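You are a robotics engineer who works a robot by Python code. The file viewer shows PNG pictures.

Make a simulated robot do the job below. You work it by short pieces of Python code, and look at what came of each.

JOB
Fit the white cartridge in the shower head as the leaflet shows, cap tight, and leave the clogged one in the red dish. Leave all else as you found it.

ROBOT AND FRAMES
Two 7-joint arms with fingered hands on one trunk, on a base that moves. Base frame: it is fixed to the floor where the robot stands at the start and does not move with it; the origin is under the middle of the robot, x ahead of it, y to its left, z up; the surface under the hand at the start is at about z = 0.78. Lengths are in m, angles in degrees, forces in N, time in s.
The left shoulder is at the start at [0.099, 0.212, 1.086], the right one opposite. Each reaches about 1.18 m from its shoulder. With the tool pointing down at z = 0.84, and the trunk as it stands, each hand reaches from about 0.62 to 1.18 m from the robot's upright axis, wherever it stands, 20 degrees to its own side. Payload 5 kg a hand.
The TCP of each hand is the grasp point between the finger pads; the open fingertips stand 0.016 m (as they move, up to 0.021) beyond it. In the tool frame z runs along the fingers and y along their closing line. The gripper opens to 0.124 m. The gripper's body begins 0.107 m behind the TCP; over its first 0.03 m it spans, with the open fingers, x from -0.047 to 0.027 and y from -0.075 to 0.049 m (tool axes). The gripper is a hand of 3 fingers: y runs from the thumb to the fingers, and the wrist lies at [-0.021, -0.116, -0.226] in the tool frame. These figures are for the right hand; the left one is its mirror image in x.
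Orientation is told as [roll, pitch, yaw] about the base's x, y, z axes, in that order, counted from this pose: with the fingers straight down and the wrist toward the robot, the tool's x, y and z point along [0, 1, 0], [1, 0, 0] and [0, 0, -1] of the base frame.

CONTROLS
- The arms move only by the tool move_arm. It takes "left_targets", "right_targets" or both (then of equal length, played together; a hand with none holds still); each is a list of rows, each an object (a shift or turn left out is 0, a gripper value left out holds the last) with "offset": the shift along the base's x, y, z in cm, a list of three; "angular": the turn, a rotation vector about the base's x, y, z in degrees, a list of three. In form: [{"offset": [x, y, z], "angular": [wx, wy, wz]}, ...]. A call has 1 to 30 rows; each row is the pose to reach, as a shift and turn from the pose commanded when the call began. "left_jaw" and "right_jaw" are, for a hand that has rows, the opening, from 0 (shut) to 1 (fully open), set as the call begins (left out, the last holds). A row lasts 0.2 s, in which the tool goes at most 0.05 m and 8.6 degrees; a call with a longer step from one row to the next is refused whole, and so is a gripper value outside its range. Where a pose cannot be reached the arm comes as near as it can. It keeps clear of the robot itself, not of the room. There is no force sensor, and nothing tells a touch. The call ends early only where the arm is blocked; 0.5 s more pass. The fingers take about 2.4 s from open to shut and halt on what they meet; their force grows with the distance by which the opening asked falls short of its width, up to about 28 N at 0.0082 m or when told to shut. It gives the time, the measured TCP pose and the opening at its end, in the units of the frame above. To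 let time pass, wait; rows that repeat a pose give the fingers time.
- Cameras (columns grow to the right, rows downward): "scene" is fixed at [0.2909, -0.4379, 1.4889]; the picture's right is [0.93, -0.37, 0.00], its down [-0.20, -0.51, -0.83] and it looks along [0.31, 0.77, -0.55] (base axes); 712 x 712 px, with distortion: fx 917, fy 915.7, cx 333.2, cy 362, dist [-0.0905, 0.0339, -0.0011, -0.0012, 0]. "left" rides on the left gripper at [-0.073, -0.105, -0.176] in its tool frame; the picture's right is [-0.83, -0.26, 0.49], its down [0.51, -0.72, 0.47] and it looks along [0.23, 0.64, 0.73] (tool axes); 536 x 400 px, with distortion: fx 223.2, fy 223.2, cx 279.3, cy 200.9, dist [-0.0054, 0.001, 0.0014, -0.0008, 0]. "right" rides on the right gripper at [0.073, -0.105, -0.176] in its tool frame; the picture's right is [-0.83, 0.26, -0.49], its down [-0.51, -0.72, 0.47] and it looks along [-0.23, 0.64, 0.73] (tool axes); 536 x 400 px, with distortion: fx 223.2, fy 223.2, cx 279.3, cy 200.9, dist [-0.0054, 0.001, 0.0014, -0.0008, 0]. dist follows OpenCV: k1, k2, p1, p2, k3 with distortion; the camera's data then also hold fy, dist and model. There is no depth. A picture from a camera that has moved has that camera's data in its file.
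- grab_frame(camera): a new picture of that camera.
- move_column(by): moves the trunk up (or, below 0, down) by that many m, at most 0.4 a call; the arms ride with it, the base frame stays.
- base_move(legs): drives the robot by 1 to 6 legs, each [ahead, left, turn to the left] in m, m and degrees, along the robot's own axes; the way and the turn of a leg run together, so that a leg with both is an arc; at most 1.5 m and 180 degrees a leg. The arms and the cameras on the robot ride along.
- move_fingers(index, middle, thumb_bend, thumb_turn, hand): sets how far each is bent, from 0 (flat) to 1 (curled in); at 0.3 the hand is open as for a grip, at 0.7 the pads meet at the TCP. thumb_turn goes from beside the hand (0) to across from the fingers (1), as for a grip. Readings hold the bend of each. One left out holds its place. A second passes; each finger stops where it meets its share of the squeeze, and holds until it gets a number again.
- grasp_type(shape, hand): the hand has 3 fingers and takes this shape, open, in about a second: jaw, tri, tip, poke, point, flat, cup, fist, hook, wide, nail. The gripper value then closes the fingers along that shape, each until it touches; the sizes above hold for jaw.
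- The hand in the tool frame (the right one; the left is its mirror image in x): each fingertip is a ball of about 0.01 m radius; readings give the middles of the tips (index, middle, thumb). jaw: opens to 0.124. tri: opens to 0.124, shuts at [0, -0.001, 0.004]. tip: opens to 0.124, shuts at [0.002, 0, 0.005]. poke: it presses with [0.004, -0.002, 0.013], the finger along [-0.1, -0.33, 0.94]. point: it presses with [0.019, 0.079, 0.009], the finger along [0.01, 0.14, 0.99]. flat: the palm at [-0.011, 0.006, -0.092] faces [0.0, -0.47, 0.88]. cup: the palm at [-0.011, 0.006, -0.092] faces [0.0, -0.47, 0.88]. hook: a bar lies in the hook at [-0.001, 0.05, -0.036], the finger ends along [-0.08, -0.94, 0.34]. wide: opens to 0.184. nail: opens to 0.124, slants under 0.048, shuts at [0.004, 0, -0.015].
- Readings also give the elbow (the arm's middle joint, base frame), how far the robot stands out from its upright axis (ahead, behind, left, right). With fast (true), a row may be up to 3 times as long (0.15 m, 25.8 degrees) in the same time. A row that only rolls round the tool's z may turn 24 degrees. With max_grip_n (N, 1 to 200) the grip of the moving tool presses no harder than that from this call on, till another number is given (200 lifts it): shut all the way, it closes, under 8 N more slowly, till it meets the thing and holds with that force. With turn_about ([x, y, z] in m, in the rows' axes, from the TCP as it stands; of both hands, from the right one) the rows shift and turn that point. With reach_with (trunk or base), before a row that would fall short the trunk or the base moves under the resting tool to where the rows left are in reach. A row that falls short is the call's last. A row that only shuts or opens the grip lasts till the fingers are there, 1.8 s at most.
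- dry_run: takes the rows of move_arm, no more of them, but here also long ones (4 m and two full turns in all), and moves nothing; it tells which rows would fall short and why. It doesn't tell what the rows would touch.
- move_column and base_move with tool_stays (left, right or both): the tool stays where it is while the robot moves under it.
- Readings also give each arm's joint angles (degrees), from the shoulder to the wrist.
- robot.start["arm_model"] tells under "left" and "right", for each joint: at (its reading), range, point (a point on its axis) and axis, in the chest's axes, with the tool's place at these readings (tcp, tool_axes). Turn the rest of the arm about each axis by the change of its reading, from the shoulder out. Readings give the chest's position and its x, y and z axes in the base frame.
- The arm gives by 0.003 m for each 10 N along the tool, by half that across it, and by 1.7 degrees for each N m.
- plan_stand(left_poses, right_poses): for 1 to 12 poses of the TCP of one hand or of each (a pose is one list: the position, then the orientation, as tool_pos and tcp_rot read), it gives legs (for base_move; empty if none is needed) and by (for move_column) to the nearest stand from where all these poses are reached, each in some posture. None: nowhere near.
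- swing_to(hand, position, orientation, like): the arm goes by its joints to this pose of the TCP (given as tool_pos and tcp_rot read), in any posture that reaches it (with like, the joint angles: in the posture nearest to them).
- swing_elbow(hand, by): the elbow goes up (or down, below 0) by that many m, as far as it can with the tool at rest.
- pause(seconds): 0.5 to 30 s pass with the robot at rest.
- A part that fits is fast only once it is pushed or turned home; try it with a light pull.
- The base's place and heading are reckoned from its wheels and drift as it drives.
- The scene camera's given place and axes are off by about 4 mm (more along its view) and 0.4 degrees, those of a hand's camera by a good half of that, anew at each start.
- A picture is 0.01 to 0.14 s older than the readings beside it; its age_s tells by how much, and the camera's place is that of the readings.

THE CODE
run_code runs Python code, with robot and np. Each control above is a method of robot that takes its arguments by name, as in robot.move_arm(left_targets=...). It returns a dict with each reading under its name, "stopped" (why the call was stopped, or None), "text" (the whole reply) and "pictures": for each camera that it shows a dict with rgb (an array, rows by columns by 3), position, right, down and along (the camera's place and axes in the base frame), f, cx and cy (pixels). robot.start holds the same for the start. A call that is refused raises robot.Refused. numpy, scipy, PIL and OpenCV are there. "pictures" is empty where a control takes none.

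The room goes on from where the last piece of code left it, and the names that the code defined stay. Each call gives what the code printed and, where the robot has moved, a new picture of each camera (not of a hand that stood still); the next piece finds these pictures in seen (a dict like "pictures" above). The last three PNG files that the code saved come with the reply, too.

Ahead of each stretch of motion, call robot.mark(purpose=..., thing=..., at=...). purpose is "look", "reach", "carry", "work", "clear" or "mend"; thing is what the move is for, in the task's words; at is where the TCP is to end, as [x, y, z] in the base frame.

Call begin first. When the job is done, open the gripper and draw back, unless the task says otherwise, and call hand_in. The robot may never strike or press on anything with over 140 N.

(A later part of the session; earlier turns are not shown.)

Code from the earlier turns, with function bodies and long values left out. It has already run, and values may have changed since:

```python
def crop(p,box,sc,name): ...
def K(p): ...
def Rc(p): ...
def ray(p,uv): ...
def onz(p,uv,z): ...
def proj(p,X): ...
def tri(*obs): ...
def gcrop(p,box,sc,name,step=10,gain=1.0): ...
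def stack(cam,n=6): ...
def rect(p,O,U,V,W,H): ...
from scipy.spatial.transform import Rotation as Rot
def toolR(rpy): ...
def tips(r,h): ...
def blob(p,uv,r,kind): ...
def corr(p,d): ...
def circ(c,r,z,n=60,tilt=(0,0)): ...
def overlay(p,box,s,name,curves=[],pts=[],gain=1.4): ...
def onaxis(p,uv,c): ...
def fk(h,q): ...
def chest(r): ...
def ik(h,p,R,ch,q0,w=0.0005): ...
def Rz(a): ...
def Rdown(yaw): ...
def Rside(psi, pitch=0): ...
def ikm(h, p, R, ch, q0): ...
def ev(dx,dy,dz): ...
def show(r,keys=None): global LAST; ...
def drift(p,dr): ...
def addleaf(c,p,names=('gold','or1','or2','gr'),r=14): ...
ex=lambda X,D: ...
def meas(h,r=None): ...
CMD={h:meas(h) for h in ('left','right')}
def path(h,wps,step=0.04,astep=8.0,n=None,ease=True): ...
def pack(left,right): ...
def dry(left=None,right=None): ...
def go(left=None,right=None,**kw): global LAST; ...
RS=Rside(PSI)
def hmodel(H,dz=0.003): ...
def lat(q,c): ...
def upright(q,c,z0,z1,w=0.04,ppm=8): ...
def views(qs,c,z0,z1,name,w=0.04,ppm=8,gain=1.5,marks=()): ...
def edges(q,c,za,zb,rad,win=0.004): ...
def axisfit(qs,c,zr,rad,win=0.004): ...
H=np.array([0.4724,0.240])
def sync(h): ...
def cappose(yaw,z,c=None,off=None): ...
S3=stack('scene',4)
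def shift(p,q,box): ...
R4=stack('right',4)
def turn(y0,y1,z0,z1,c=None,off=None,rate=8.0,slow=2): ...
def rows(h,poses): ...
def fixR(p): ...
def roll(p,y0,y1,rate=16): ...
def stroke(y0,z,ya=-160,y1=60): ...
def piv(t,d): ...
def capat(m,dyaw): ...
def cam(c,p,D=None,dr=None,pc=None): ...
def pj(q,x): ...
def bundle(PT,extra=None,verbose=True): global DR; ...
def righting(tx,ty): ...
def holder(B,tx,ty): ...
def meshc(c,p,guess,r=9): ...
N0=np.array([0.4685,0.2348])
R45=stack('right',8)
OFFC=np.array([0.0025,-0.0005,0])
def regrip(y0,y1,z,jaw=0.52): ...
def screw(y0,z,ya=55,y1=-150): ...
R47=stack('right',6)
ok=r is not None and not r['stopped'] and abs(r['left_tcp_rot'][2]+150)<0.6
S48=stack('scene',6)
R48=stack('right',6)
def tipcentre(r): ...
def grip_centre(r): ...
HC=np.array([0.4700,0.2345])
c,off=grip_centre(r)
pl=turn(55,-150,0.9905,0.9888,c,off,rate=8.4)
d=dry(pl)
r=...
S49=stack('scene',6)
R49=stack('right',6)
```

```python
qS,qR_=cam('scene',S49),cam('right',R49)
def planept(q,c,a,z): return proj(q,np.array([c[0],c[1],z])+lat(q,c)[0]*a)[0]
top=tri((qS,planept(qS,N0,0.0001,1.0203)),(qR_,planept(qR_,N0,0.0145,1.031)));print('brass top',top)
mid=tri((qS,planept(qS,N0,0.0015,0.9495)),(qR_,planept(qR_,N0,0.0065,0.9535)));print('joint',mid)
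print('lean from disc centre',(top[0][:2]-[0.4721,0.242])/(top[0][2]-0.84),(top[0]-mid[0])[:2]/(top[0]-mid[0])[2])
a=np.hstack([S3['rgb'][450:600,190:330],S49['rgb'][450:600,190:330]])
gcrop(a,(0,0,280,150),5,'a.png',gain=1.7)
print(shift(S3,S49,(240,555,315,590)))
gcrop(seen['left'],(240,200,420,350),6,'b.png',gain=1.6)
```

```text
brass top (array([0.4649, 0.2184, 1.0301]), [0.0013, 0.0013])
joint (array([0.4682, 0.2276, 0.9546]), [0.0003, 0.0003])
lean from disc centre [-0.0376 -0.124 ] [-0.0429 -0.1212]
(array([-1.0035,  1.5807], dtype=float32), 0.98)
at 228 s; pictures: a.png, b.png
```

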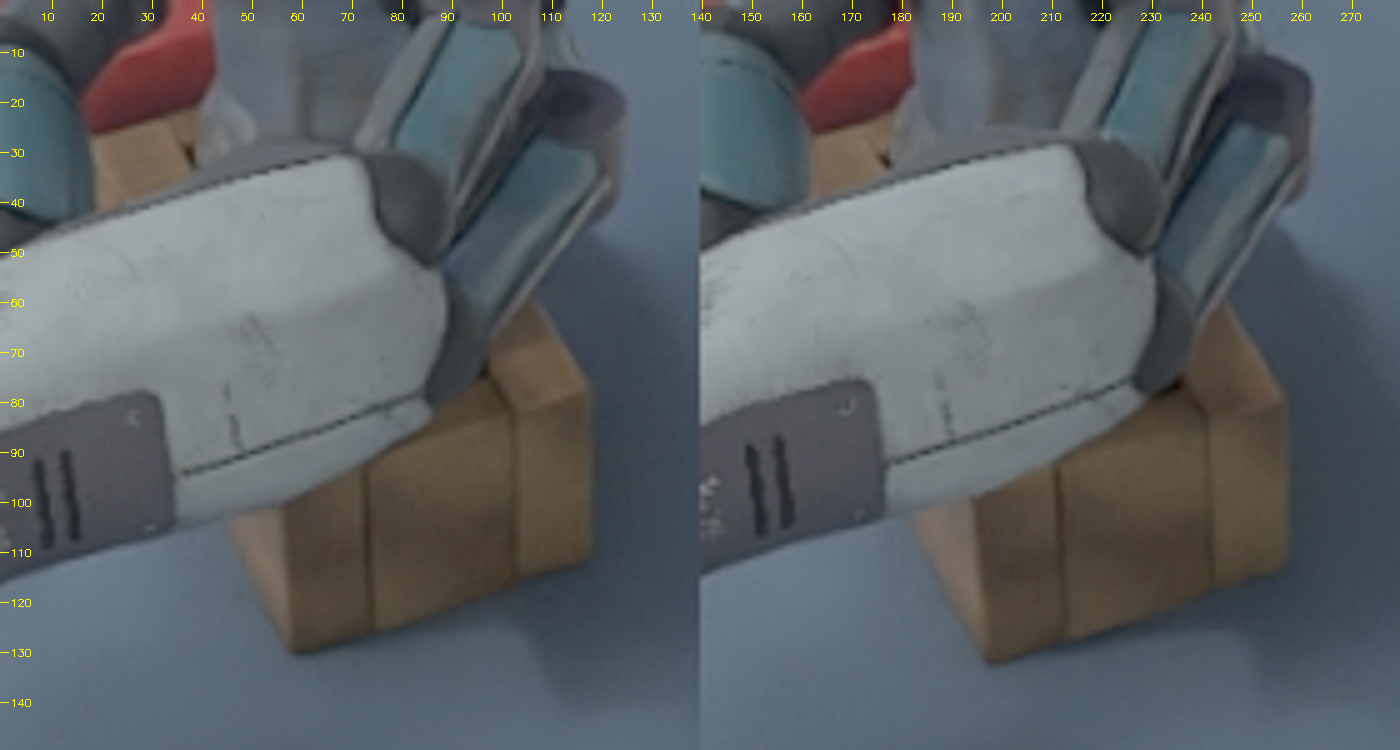

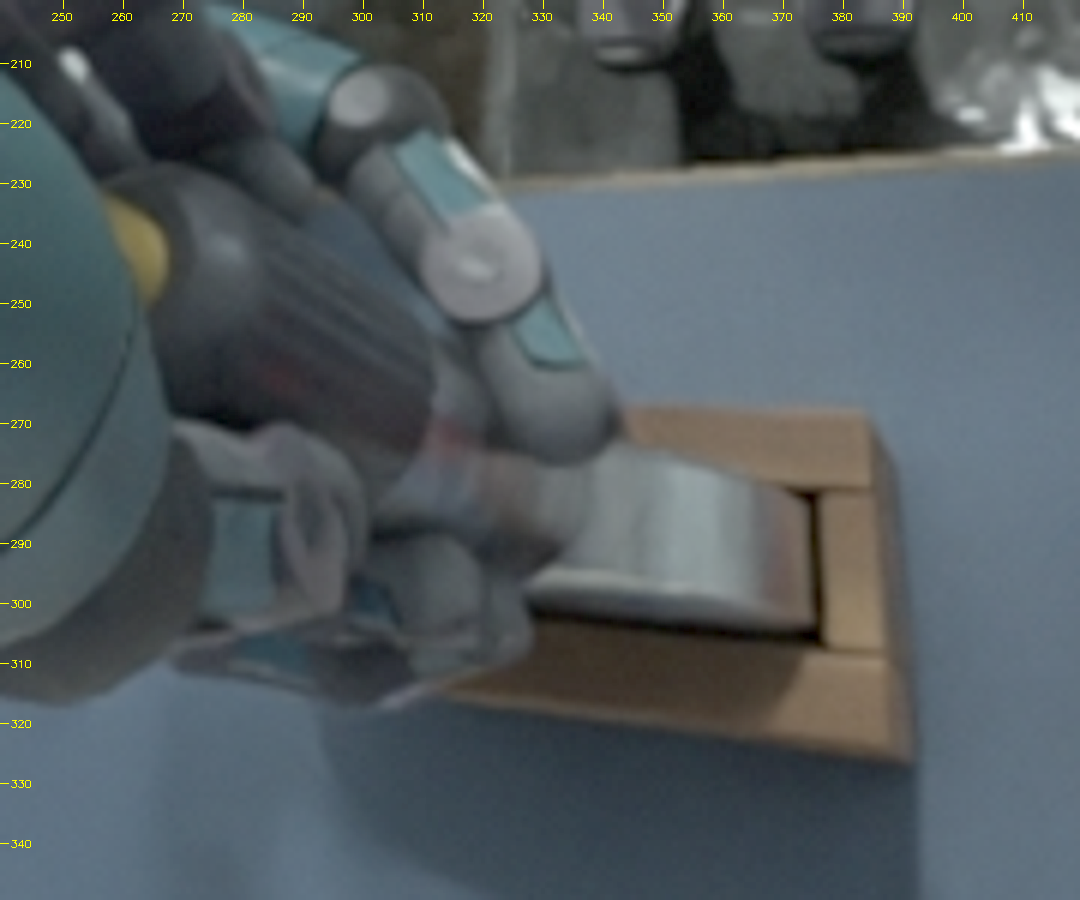

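```python
PV=np.array([0.4725,0.241,0.84]); rv=Rot.from_matrix(righting(-0.040,-0.122)).as_rotvec(); p0,Rr=CMD['left']
def piv(t):
    Q=Rot.from_rotvec(rv*t).as_matrix(); return (PV+Q@(p0-PV),Q@Rr)
pl=[piv(t) for t in (0.1,0.3,0.55,0.8,0.95,1)]
pr=path('right',[([0.4726,0.2359,0.927],RS)],n=6)
d=dry(pl,pr)
if 'every row' in d['text']:
    robot.mark(purpose='mend',thing='shower head',at=pl[-1][0].tolist())
    r=go(None,[CMD['right']],right_jaw=0.45)
    r=go(pl,pr); print(r['left_fingertips'],r['right_fingertips'])
    S50=stack('scene',6); R50=stack('right',6)
    views([cam('scene',S50),cam('right',R50)],H,0.87,1.055,'a.png',w=0.05,ppm=6,gain=1.6,marks=(20,))
```

```text
6 6 every row is in reach
left fingertips at the last pose, as now bent (base frame): [[0.444, 0.24, 0.986], [0.458, 0.218, 0.988], [0.493, 0.257, 0.984]]
right fingertips at the last pose, as now bent (base frame): [[0.489, 0.231, 0.934], [0.49, 0.231, 0.91], [0.455, 0.248, 0.926]]
right pos [0.4756 0.2392 0.927 ] rot [90.0, 0.0, -30.1] err mm [ 1.4 -0.8  0. ] deg [-0.   0.  -0.1] gap 0.055 q [24.4, 5.9, -36.5, 110.1, -36.1, -23.2, 129.5]
t 229.1 stopped None
left pos [0.4648 0.2436 0.9907] rot [4.5, -4.7, -150.4] err mm [0.5 0.6 0.6] deg [ 0.7 -0.5 -0.2] gap 0.0258 q [115.1, 43.0, -102.8, 88.9, 133.2, -87.7, -111.1]
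right pos [0.4725 0.2357 0.9255] rot [90.0, 0.0, -30.1] err mm [-0.1 -0.2 -1.5] deg [-0.   0.  -0.1] gap 0.055 q [23.8, 6.3, -36.2, 110.3, -36.0, -22.8, 129.6]
t 230.8 stopped None
[[-0.0091, 0.0178, 0.0044], [0.0168, 0.0158, 0.0053], [-0.0011, -0.0338, 0.0029]] [[0.0082, 0.037, 0.0051], [-0.016, 0.0382, 0.0053], [0.0003, -0.0386, 0.0034]]
at 231 s; pictures: scene, right, left, a.png
```

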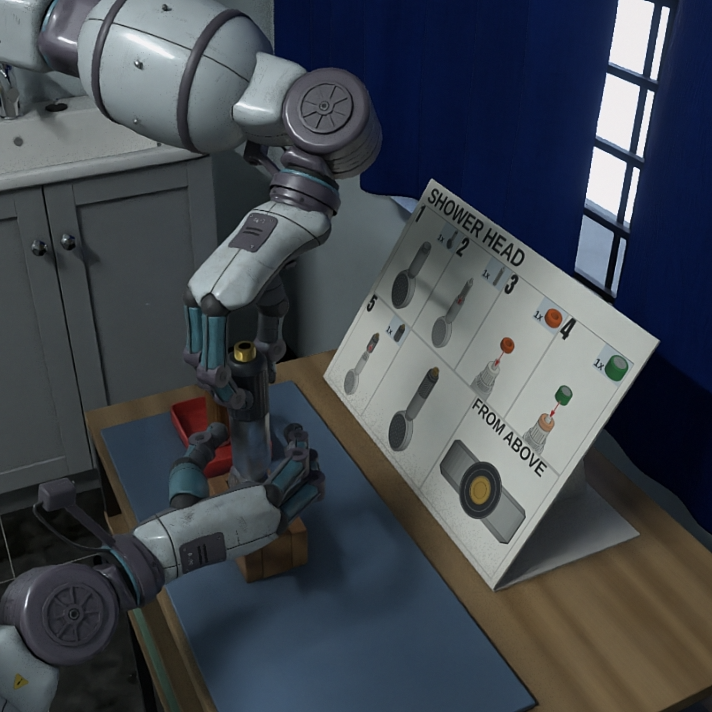

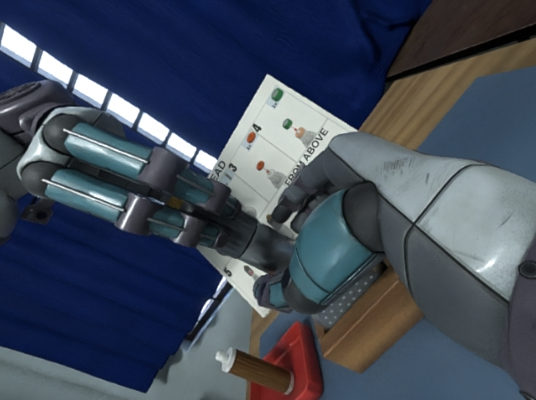

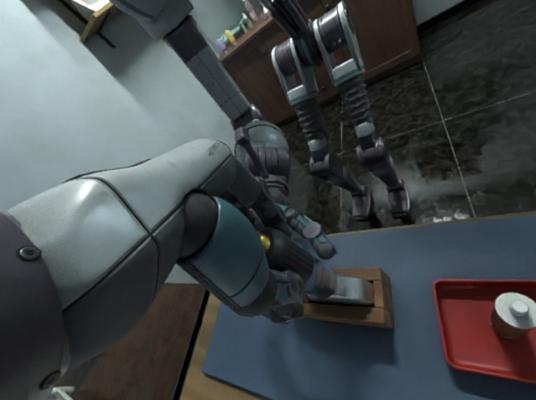

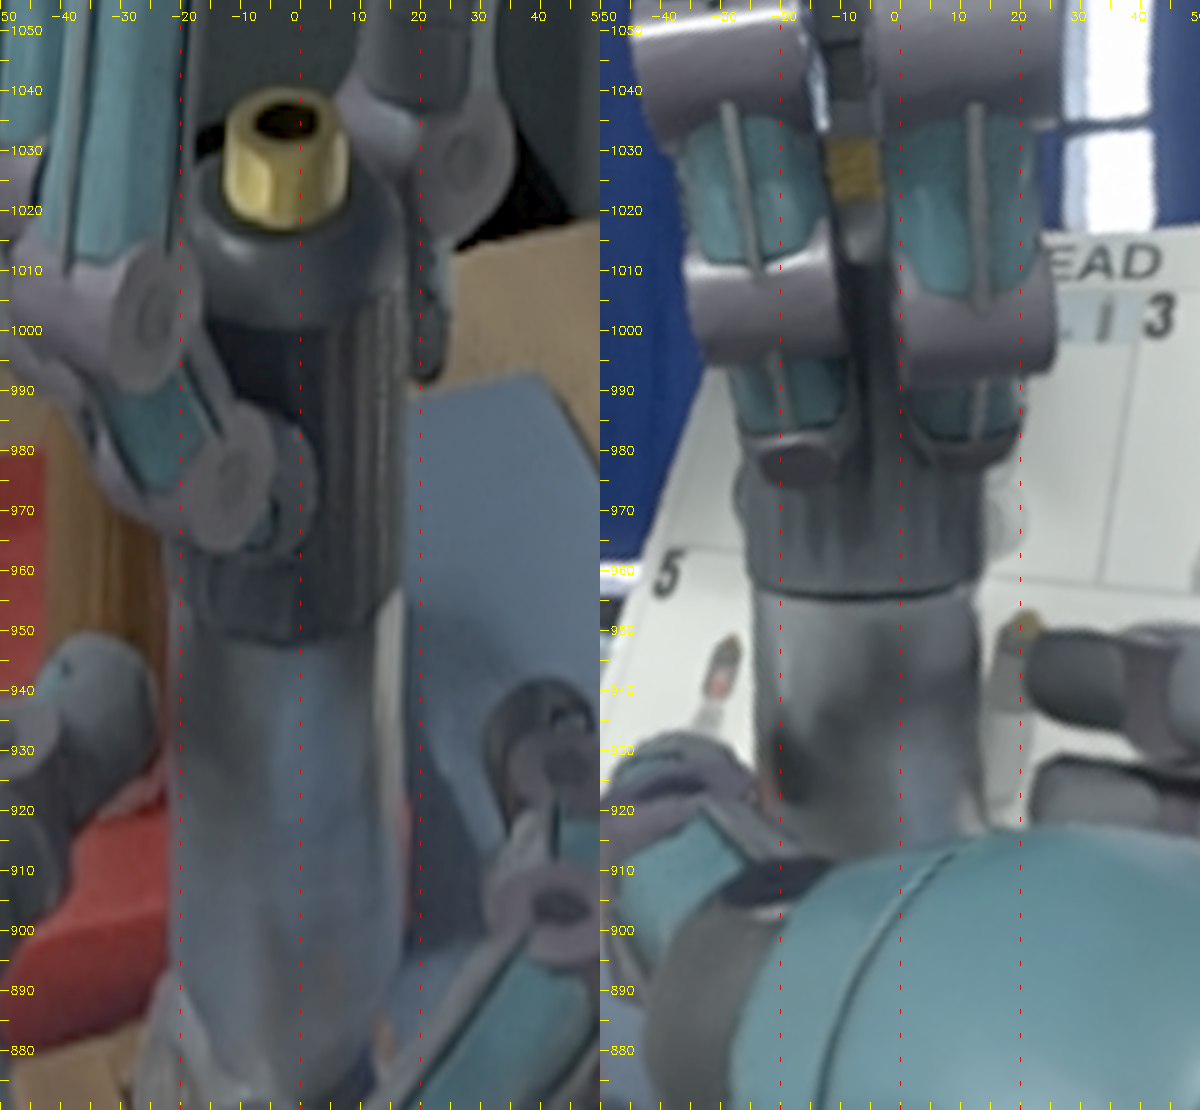

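```python
p0,Rr=CMD['left']; Q=righting(0,0.019); pL=(PV+Q@(p0-PV),Q@Rr)
robot.mark(purpose='mend',thing='shower head',at=[0.4716,0.2405,0.927])
r=go([pL],[(np.array([0.4716,0.2405,0.927]),RS)])
r=go(None,[CMD['right']],right_jaw=0,max_grip_n=200); print(r['left_fingertips'],r['right_fingertips'])
robot.mark(purpose='work',thing='cap',at=[0.472,0.243,0.989])
r=go([CMD['left']],left_jaw=0.56); print(r['left_fingertips'],r['right_fingertips'])
S51=stack('scene',6); R51=stack('right',6)
views([cam('scene',S51),cam('right',R51)],H,0.87,1.055,'a.png',w=0.05,ppm=6,gain=1.6,marks=(20,))
```

```text
left pos [0.4655 0.2389 0.9919] rot [4.0, -4.2, -150.2] err mm [ 1.2 -1.2  1.8] deg [ 0.3 -0.6 -0. ] gap 0.0258 q [115.2, 42.6, -102.9, 89.0, 132.8, -87.6, -110.3]
right pos [0.4718 0.241  0.926 ] rot [90.0, 0.0, -30.1] err mm [ 0.2  0.5 -1. ] deg [-0.   0.  -0.1] gap 0.055 q [23.7, 5.7, -36.3, 110.1, -36.3, -22.8, 129.3]
t 231.3 stopped None
right pos [0.4733 0.2408 0.9269] rot [90.0, 0.0, -30.1] err mm [ 1.7  0.3 -0.1] deg [-0.   0.  -0.1] gap 0.0278 q [23.7, 5.6, -36.3, 110.0, -36.3, -22.8, 129.3]
t 233.2 stopped None
[[-0.0091, 0.0178, 0.0044], [0.0159, 0.0158, 0.0049], [0.0002, -0.0335, 0.0031]] [[0.0081, 0.0222, 0.0047], [-0.0146, 0.0239, 0.0039], [-0.0005, -0.0278, 0.0029]]
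left pos [0.4633 0.2398 0.9916] rot [3.9, -5.0, -150.2] err mm [-1.  -0.3  1.5] deg [-0.   0.1 -0.1] gap 0.0704 q [114.9, 42.5, -102.8, 88.7, 133.3, -88.0, -110.5]
t 235.1 stopped None
[[-0.008, 0.0436, 0.0049], [0.0167, 0.044, 0.0051], [-0.0004, -0.0475, 0.0024]] [[0.0081, 0.0222, 0.0047], [-0.0146, 0.0239, 0.0039], [-0.0005, -0.0278, 0.0029]]
at 235 s; pictures: scene, right, left, a.png
```

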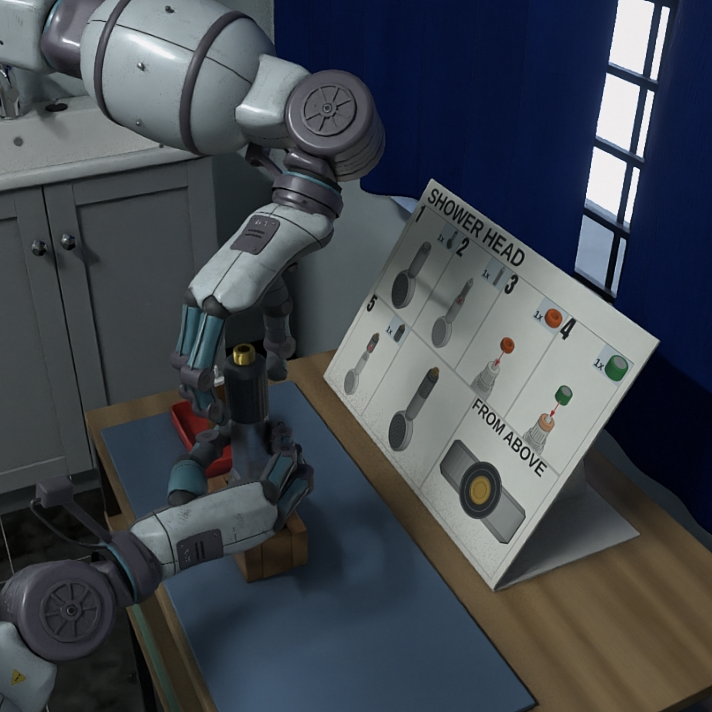

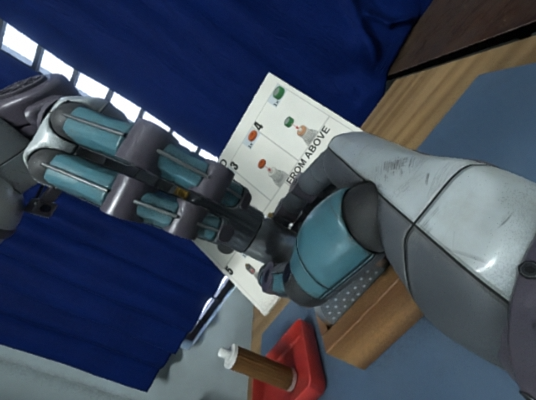

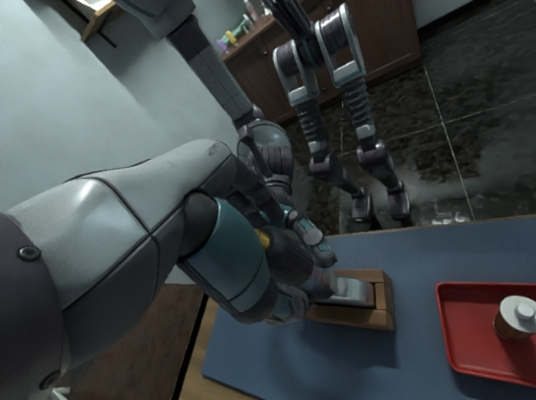

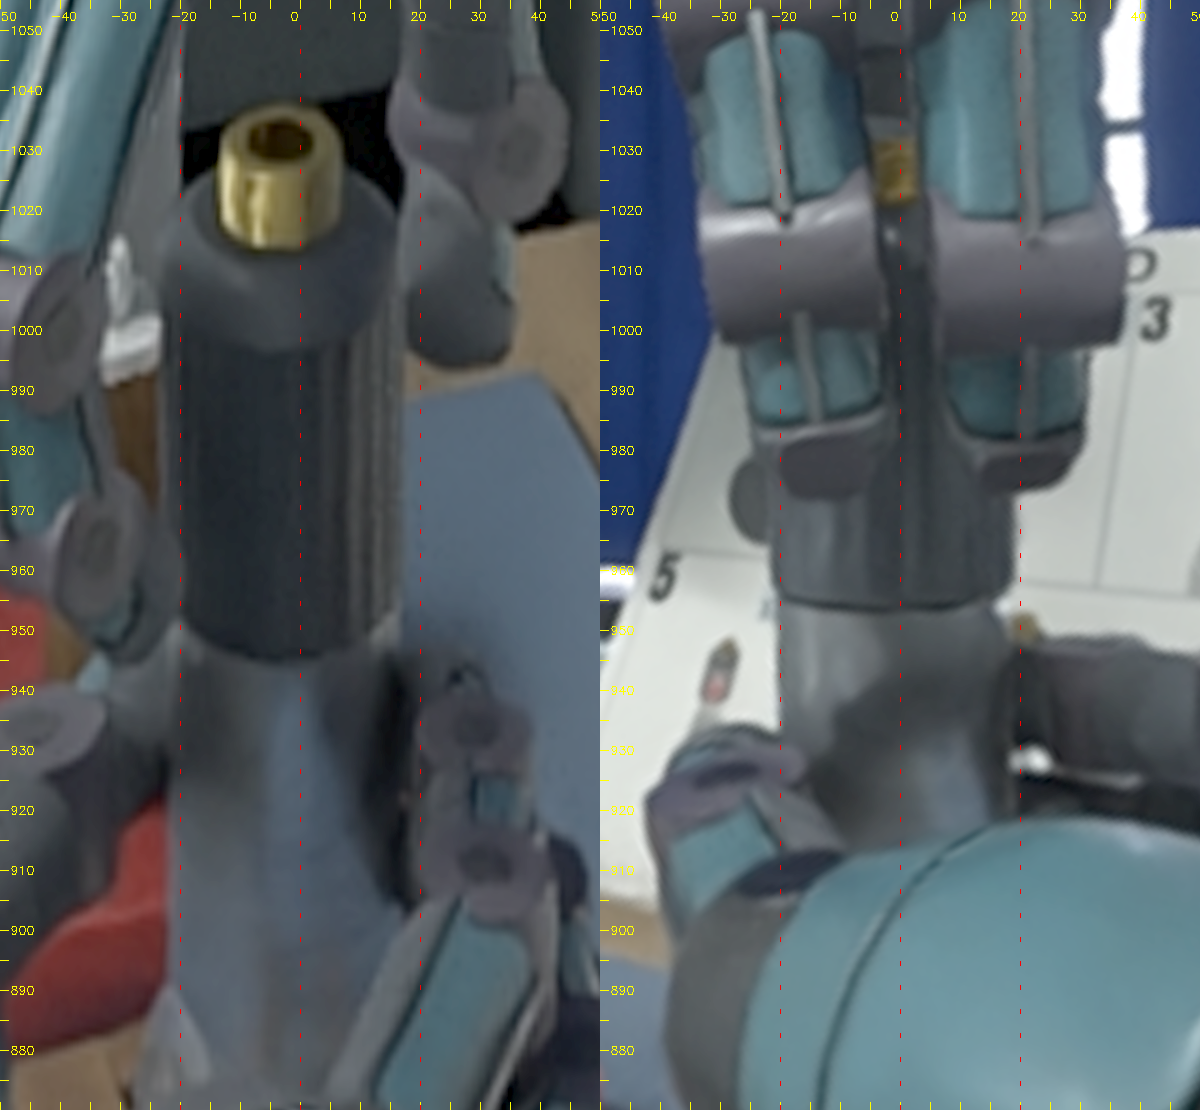

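```python
HC=np.array([0.4696,0.2402])
p0,Rr=CMD['left']; tilt=Rot.from_matrix(Rr@Rdown(-150).T).as_rotvec(); pe=cappose(55,0.989,HC)[0]
N=27; w=np.ones(N); w[0]=.5; w[-1]=.5; u=np.cumsum(w)/w.sum(); pl=[]
for t in u:
    s=min(1,t*2.5); y=-150+205*t
    pc=cappose(y,0.989,HC)[0]
    pl.append((pc+(1-s)*(p0-cappose(-150,0.989,HC)[0]),Rot.from_rotvec(tilt*(1-s)).as_matrix()@Rdown(y)))
d=dry(pl)
if 'every row' in d['text']:
    r=go(pl)
    r=go([CMD['left']],left_jaw=0,max_grip_n=200); c,off=grip_centre(r); print(r['left_fingertips'],c,off,r['right_fingertips'])
    S52=stack('scene',4); R52=stack('right',6)
    views([cam('scene',S52),cam('right',R52)],H,0.90,1.055,'a.png',w=0.04,ppm=7,gain=1.6,marks=(20,))
```

```text
27 0 every row is in reach
left fingertips at the last pose, as now bent (base frame): [[0.504, 0.27, 0.984], [0.484, 0.283, 0.984], [0.444, 0.199, 0.986]]
left pos [0.4706 0.2382 0.9899] rot [-0.3, 0.2, 55.1] err mm [-1.3 -1.   0.9] deg [-0.3 -0.1  0.1] gap 0.0689 q [125.3, 38.4, -113.3, 119.2, 65.0, -98.3, 136.3]
t 241.0 stopped None
left pos [0.4705 0.2381 0.9897] rot [-0.2, 0.1, 55.2] err mm [-1.4 -1.1  0.7] deg [-0.2 -0.1  0.2] gap 0.0302 q [125.3, 38.3, -113.3, 119.2, 64.9, -98.3, 136.4]
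t 243.3 stopped None
[[-0.0089, 0.0218, 0.0049], [0.0163, 0.0241, 0.0053], [0.0, -0.0272, 0.0036]] [0.468  0.2409] [ 0.0042 -0.0008  0.    ] [[0.01, 0.0218, 0.0054], [-0.017, 0.0241, 0.0036], [-0.0005, -0.0278, 0.0029]]
at 243 s; pictures: scene, left, a.png
```

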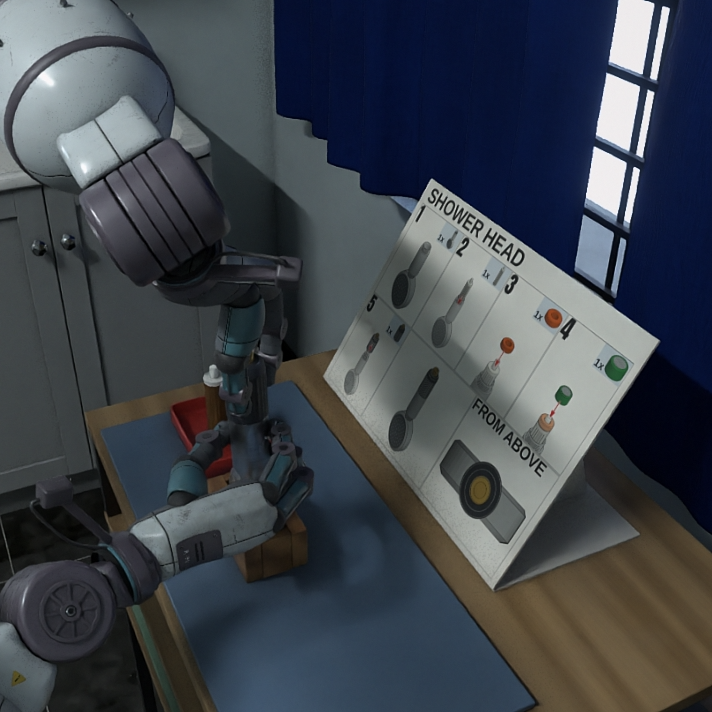

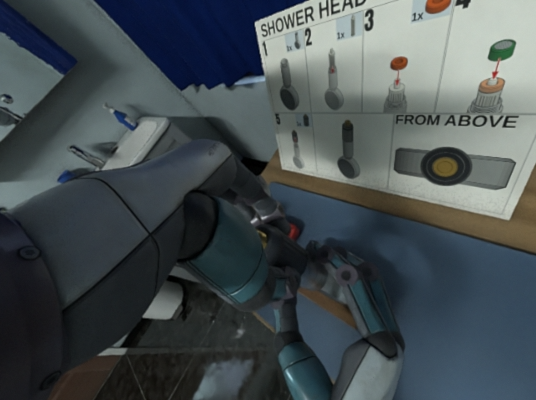

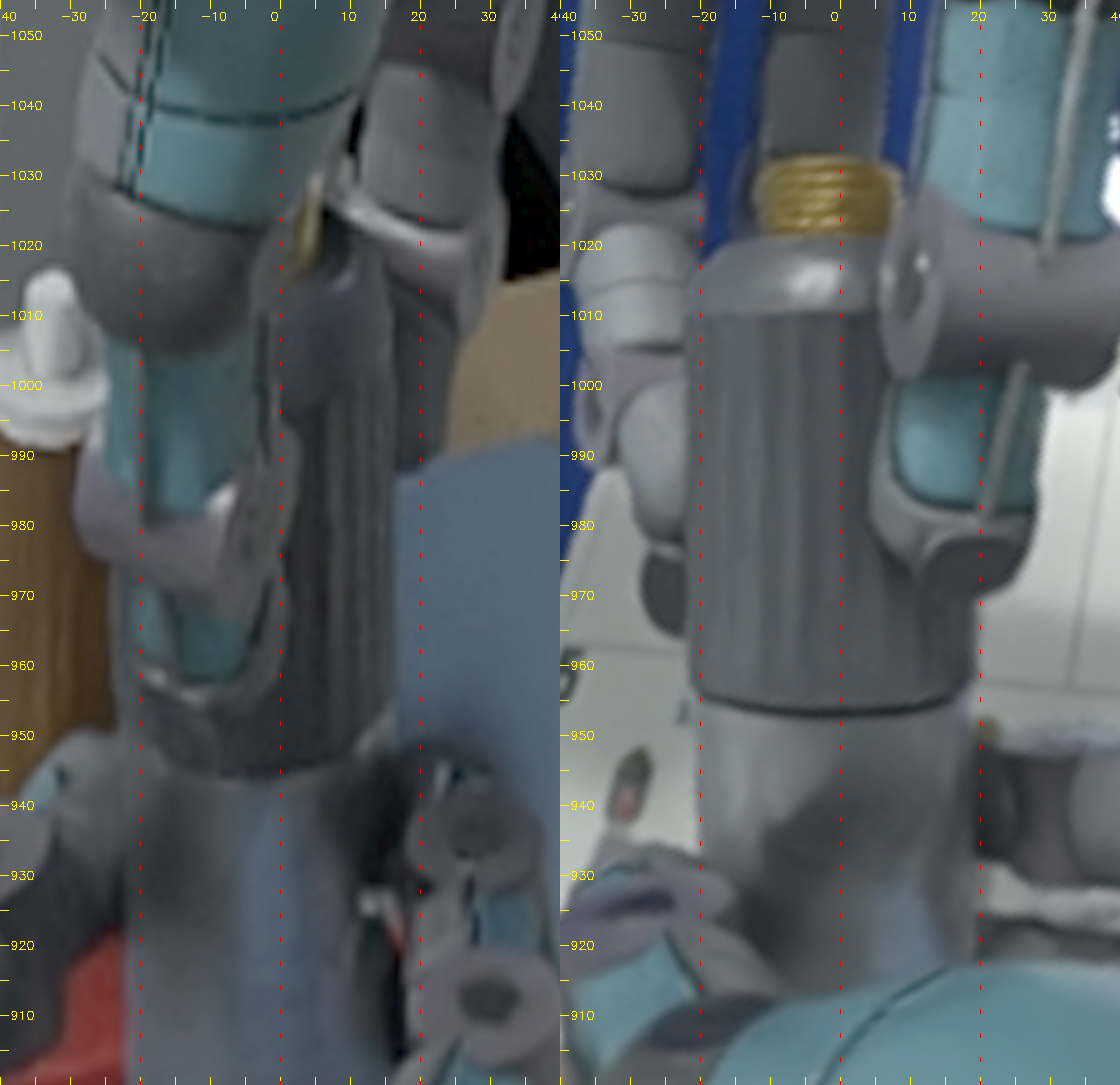

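```python
cc=np.array([0.4692,0.2405]); oo=np.array([0.003,-0.0005,0]); yaw=55; zz=0.989
def lag(r,y): return (r['left_tcp_rot'][2]-y+180)%360-180
for dy in (100,55,50):
    z1=zz-0.0017*dy/205
    r=go(turn(yaw,yaw-dy,zz,z1,cc,oo,rate=8.4,slow=1)); yaw-=dy; zz=z1
    print('lag',round(lag(r,yaw),2),'right',r['right_tool_pos'],r['right_tcp_rot'],r['left_fingertips'],r['right_fingertips'])
    if r['stopped'] or lag(r,yaw)>0.45 or r['right_tcp_rot'][2]<-30.5: break
S53=stack('scene',4); R53=stack('right',6)
views([cam('scene',S53),cam('right',R53),cam('right',R4)],H,0.92,1.055,'a.png',w=0.03,ppm=8,gain=1.6,marks=(20,))
print(shift(S50,S53,(240,560,315,590)))
```

```text
left pos [0.4681 0.2372 0.9894] rot [0.4, 0.0, -44.9] err mm [ 0.7 -0.8  1.2] deg [ 0.3 -0.3  0.1] gap 0.0283 q [131.8, 56.7, -123.2, 119.4, 75.3, -35.2, 24.6]
t 246.4 stopped None
lag 0.1 right [0.4726, 0.2409, 0.9261] [89.9, -0.2, -30.0] [[-0.0086, 0.022, 0.0046], [0.0163, 0.0241, 0.0053], [0.0, -0.0272, 0.0036]] [[0.0074, 0.0226, 0.0059], [-0.0158, 0.0234, 0.0051], [0.0006, -0.0268, 0.003]]
left pos [0.4653 0.2396 0.9883] rot [0.1, -0.1, -100.0] err mm [-0.9 -0.9  0.6] deg [-0.1 -0.1  0. ] gap 0.0292 q [120.6, 52.8, -108.8, 102.5, 126.1, -56.3, -65.4]
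t 248.5 stopped None
lag 0.0 right [0.4726, 0.2405, 0.9257] [89.8, 0.1, -30.1] [[-0.0086, 0.022, 0.0046], [0.0149, 0.0242, 0.0045], [0.0, -0.0272, 0.0036]] [[0.0089, 0.0224, 0.0063], [-0.0158, 0.0234, 0.0051], [0.0006, -0.0268, 0.003]]
left pos [0.4679 0.2418 0.9867] rot [0.3, 0.1, -149.6] err mm [ 0.6 -1.  -0.6] deg [-0.2 -0.2  0.4] gap 0.0287 q [117.2, 41.5, -104.8, 90.4, 129.4, -86.9, -106.4]
t 250.3 stopped None
lag 0.4 right [0.4738, 0.24, 0.9265] [89.9, 0.2, -30.1] [[-0.0088, 0.0227, 0.0047], [0.0159, 0.0242, 0.0051], [0.0, -0.0269, 0.0033]] [[0.0089, 0.0224, 0.0063], [-0.0158, 0.0234, 0.0051], [0.0006, -0.0268, 0.003]]
(array([-0.1325,  0.0135], dtype=float32), 0.991)
at 250 s; pictures: scene, left, a.png
```

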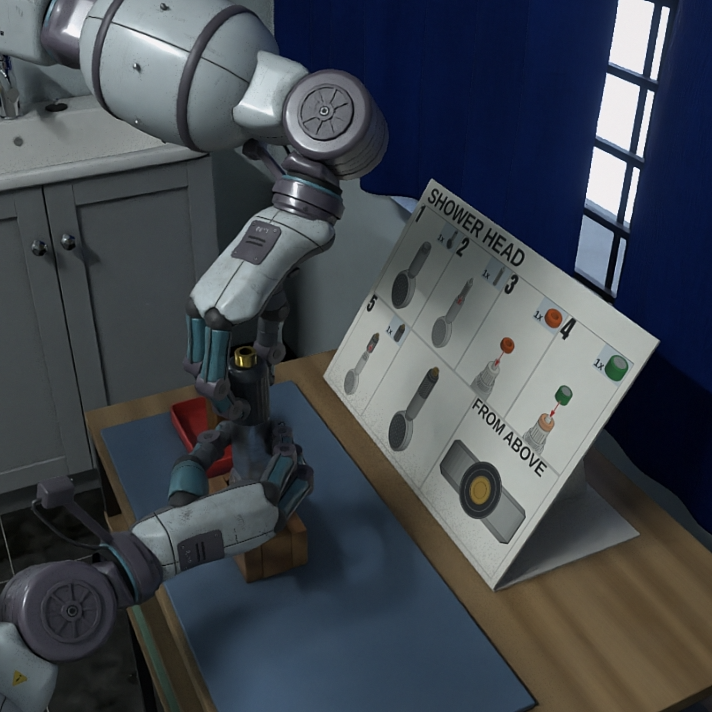

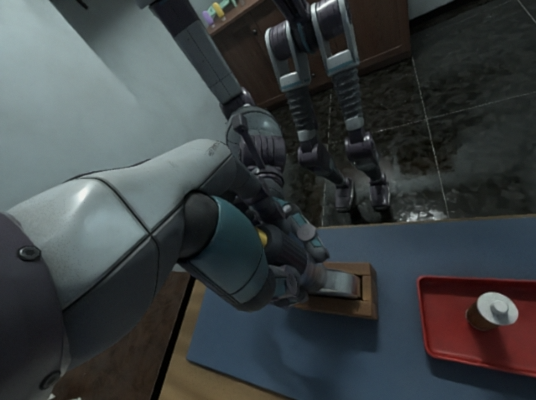

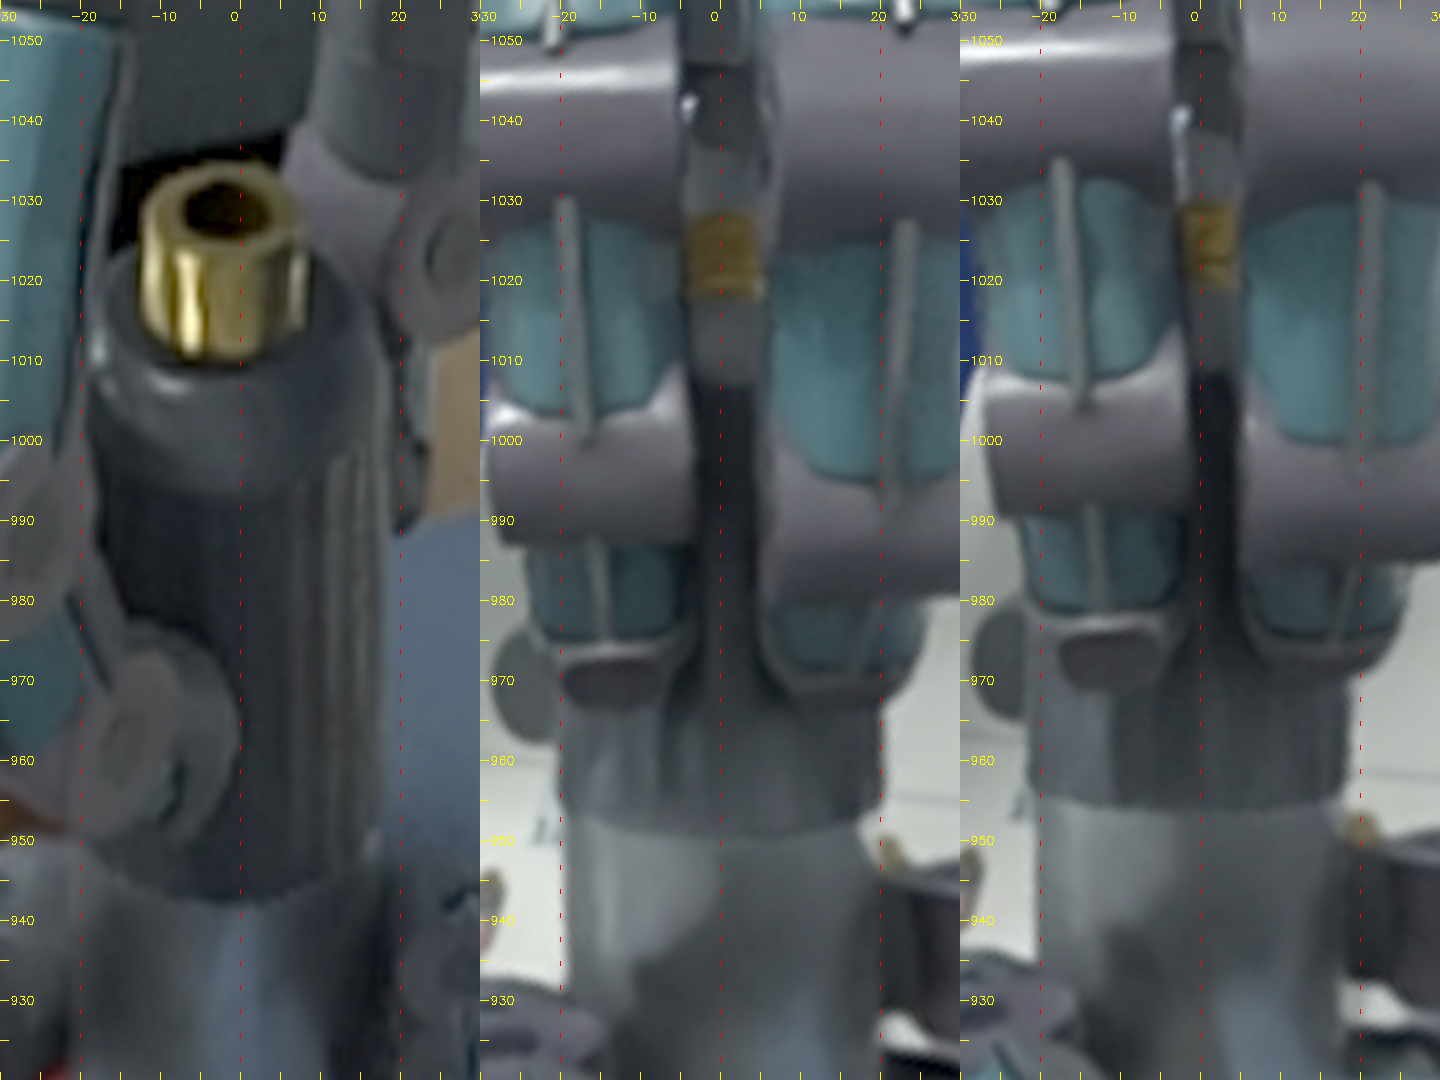

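```python
HC=np.array([0.4695,0.2403]); OFFC=np.array([0.003,-0.0005,0])
robot.mark(purpose='work',thing='cap',at=[*HC,0.988])
r=regrip(-150,0,0.988,jaw=0.5); print(r['left_fingertips'],grip_centre(r))
yaw=0; zz=0.988; SEQ=[(0,stack('right',4),stack('scene',4))]
for dy in (20,20,20):
    r=go(turn(yaw,yaw-dy,zz,zz-.0002,HC,OFFC,rate=6,slow=1)); yaw-=dy; zz-=.0002
    print('lag',round(lag(r,yaw),2),'right',r['right_tool_pos'],r['right_tcp_rot'],r['left_fingertips'],r['right_fingertips'])
    SEQ.append((yaw,stack('right',4),stack('scene',4))); sh=shift(S50,SEQ[-1][2],(240,560,315,590))[0]; print('stand',sh)
    if r['stopped'] or lag(r,yaw)>0.6 or r['right_tcp_rot'][2]<-30.6 or np.linalg.norm(sh)>1.2: break
RQ=cam('right',SEQ[0][1])
views([fixR(s[1]) for s in SEQ],H,0.92,1.04,'a.png',w=0.025,ppm=8,gain=1.3)
```

```text
left pos [0.4673 0.2423 0.9885] rot [0.0, 0.2, -149.7] err mm [ 0.  -0.5  1.2] deg [ 0.1 -0.2  0.3] gap 0.0604 q [117.2, 41.4, -104.9, 90.3, 129.2, -87.0, -106.3]
t 251.8 stopped None
left pos [0.4706 0.2365 0.9883] rot [-0.4, -0.1, 0.0] err mm [ 0.6 -0.8  0.3] deg [-0.4 -0.1 -0. ] gap 0.0605 q [121.3, 53.8, -110.2, 126.4, 47.9, -68.4, 84.6]
t 254.8 stopped None
left pos [0.4703 0.2367 0.9881] rot [-0.3, -0.1, 0.0] err mm [ 0.3 -0.6  0.1] deg [-0.3 -0.1 -0. ] gap 0.0301 q [121.3, 53.8, -110.2, 126.5, 47.8, -68.4, 84.6]
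t 256.9 stopped None
[[-0.0089, 0.0223, 0.0053], [0.0154, 0.0227, 0.0059], [-0.0004, -0.0291, 0.0025]] (array([0.468 , 0.2406]), array([ 0.0033, -0.002 ,  0.    ]))
left pos [0.4683 0.2361 0.9875] rot [0.1, 0.0, -19.9] err mm [-0.6 -1.2 -0.3] deg [ 0.1 -0.   0.1] gap 0.029 q [123.8, 57.4, -112.2, 124.9, 53.9, -53.7, 61.7]
t 258.4 stopped None
lag 0.1 right [0.473, 0.2406, 0.9269] [89.8, 0.1, -30.0] [[-0.0089, 0.0223, 0.0053], [0.0155, 0.0215, 0.0045], [-0.0004, -0.0291, 0.0025]] [[0.0089, 0.0224, 0.0063], [-0.0158, 0.0234, 0.0051], [-0.0006, -0.0268, 0.0034]]
stand [-0.2515 -0.0011]
left pos [0.4695 0.237  0.9879] rot [0.3, -0.1, -39.7] err mm [ 1.5 -0.7  0.3] deg [ 0.2 -0.3  0.3] gap 0.0285 q [125.8, 58.7, -114.9, 121.0, 68.6, -41.4, 32.6]
t 259.8 stopped None
lag 0.3 right [0.4721, 0.2405, 0.9247] [89.8, 0.0, -30.0] [[-0.0089, 0.0223, 0.0053], [0.0155, 0.0215, 0.0045], [-0.0005, -0.0278, 0.0035]] [[0.0089, 0.0224, 0.0063], [-0.0158, 0.0234, 0.0051], [0.0006, -0.0264, 0.0028]]
stand [-0.2125  0.0471]
left pos [0.4673 0.2371 0.9873] rot [0.0, -0.2, -59.6] err mm [ 0.1 -1.3 -0.1] deg [-0.2 -0.1  0.4] gap 0.0284 q [124.3, 58.3, -114.0, 115.1, 93.5, -37.6, -6.3]
t 261.1 stopped None
lag 0.4 right [0.4717, 0.2405, 0.9248] [89.9, 0.0, -30.0] [[-0.0093, 0.0241, 0.0055], [0.0155, 0.0215, 0.0045], [-0.0035, -0.0281, 0.0039]] [[0.009, 0.0214, 0.0057], [-0.0154, 0.0224, 0.0041], [0.0006, -0.0264, 0.0028]]
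stand [-0.303   0.0368]
at 261 s; pictures: scene, left, a.png
```

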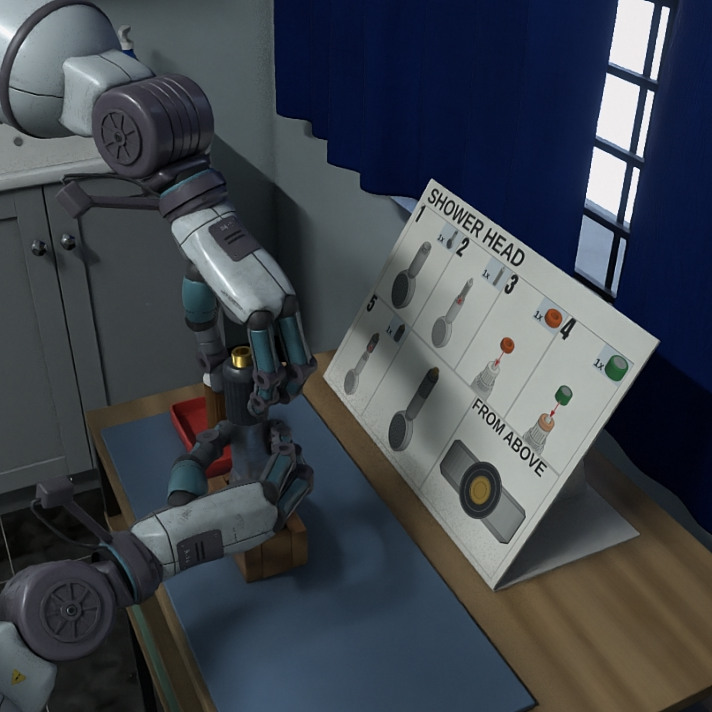

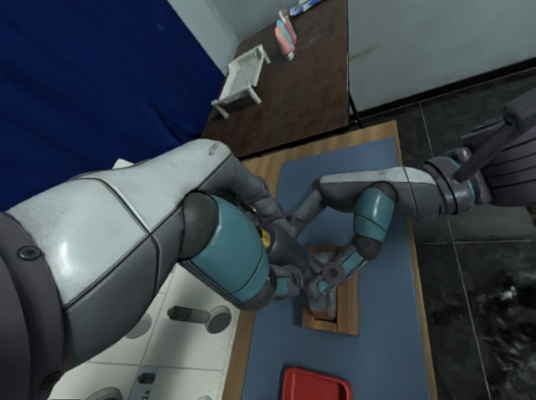

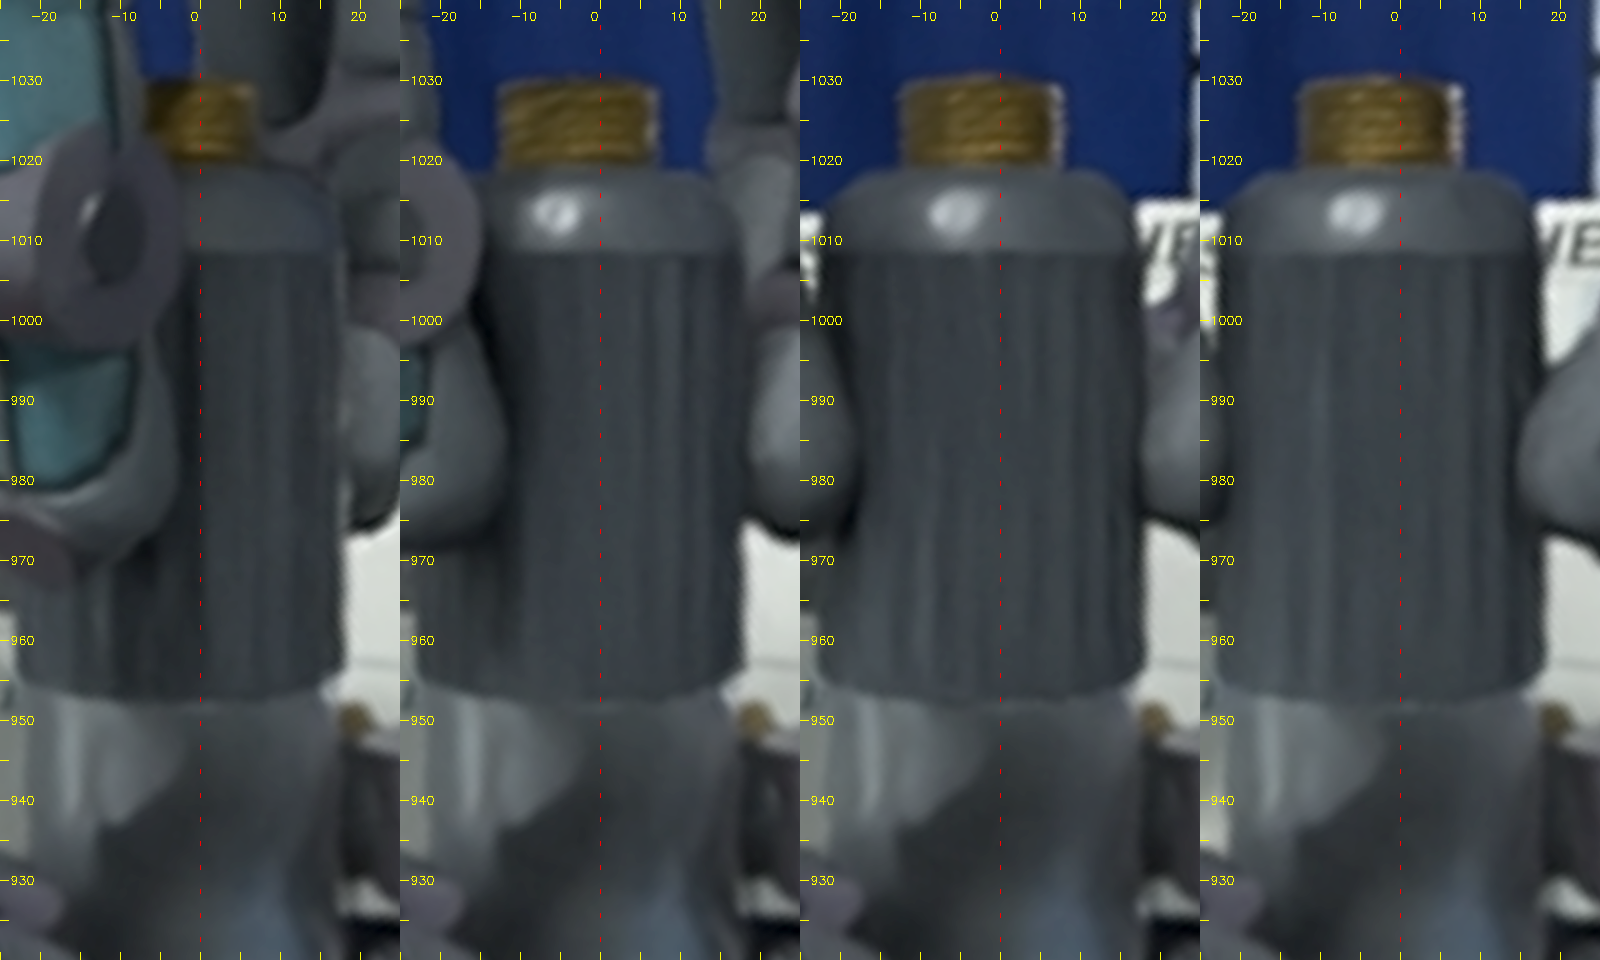

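```python
SEQ=SEQ[-1:]; LSEQ=[stack('left',4)]
for dy in (13,13,13):
    r=go(turn(yaw,yaw-dy,zz,zz-.0001,HC,OFFC,rate=5,slow=1)); yaw-=dy; zz-=.0001
    print('lag',round(lag(r,yaw),2),'right',r['right_tool_pos'],r['right_tcp_rot'],r['left_fingertips'],r['right_fingertips'])
    SEQ.append((yaw,stack('right',6),stack('scene',4))); LSEQ.append(stack('left',4)); sh=shift(S50,SEQ[-1][2],(240,560,315,590))[0]; print('stand',sh)
    if r['stopped'] or lag(r,yaw)>0.8 or r['right_tcp_rot'][2]<-30.7 or np.linalg.norm(sh)>1.2: break
views([fixR(s[1]) for s in SEQ],H,0.92,1.04,'a.png',w=0.025,ppm=8,gain=1.3)
views([cam('scene',s[2]) for s in SEQ],H,0.92,1.04,'b.png',w=0.025,ppm=8,gain=1.7)
```

```text
left pos [0.4679 0.2378 0.9871] rot [0.1, -0.1, -71.9] err mm [ 1.1 -1.1 -0.2] deg [-0.1 -0.1  1.1] gap 0.0283 q [122.3, 57.5, -111.0, 111.3, 107.0, -41.7, -28.1]
t 262.3 stopped None
lag 1.1 right [0.4716, 0.2407, 0.9247] [89.9, 0.0, -30.0] [[-0.0077, 0.0242, 0.0046], [0.0161, 0.0219, 0.004], [-0.0072, -0.028, 0.0028]] [[0.009, 0.0214, 0.0057], [-0.0154, 0.0224, 0.0041], [0.001, -0.0276, 0.003]]
stand [-0.3084 -0.0029]
at 262 s; pictures: scene, left, a.png, b.png
```

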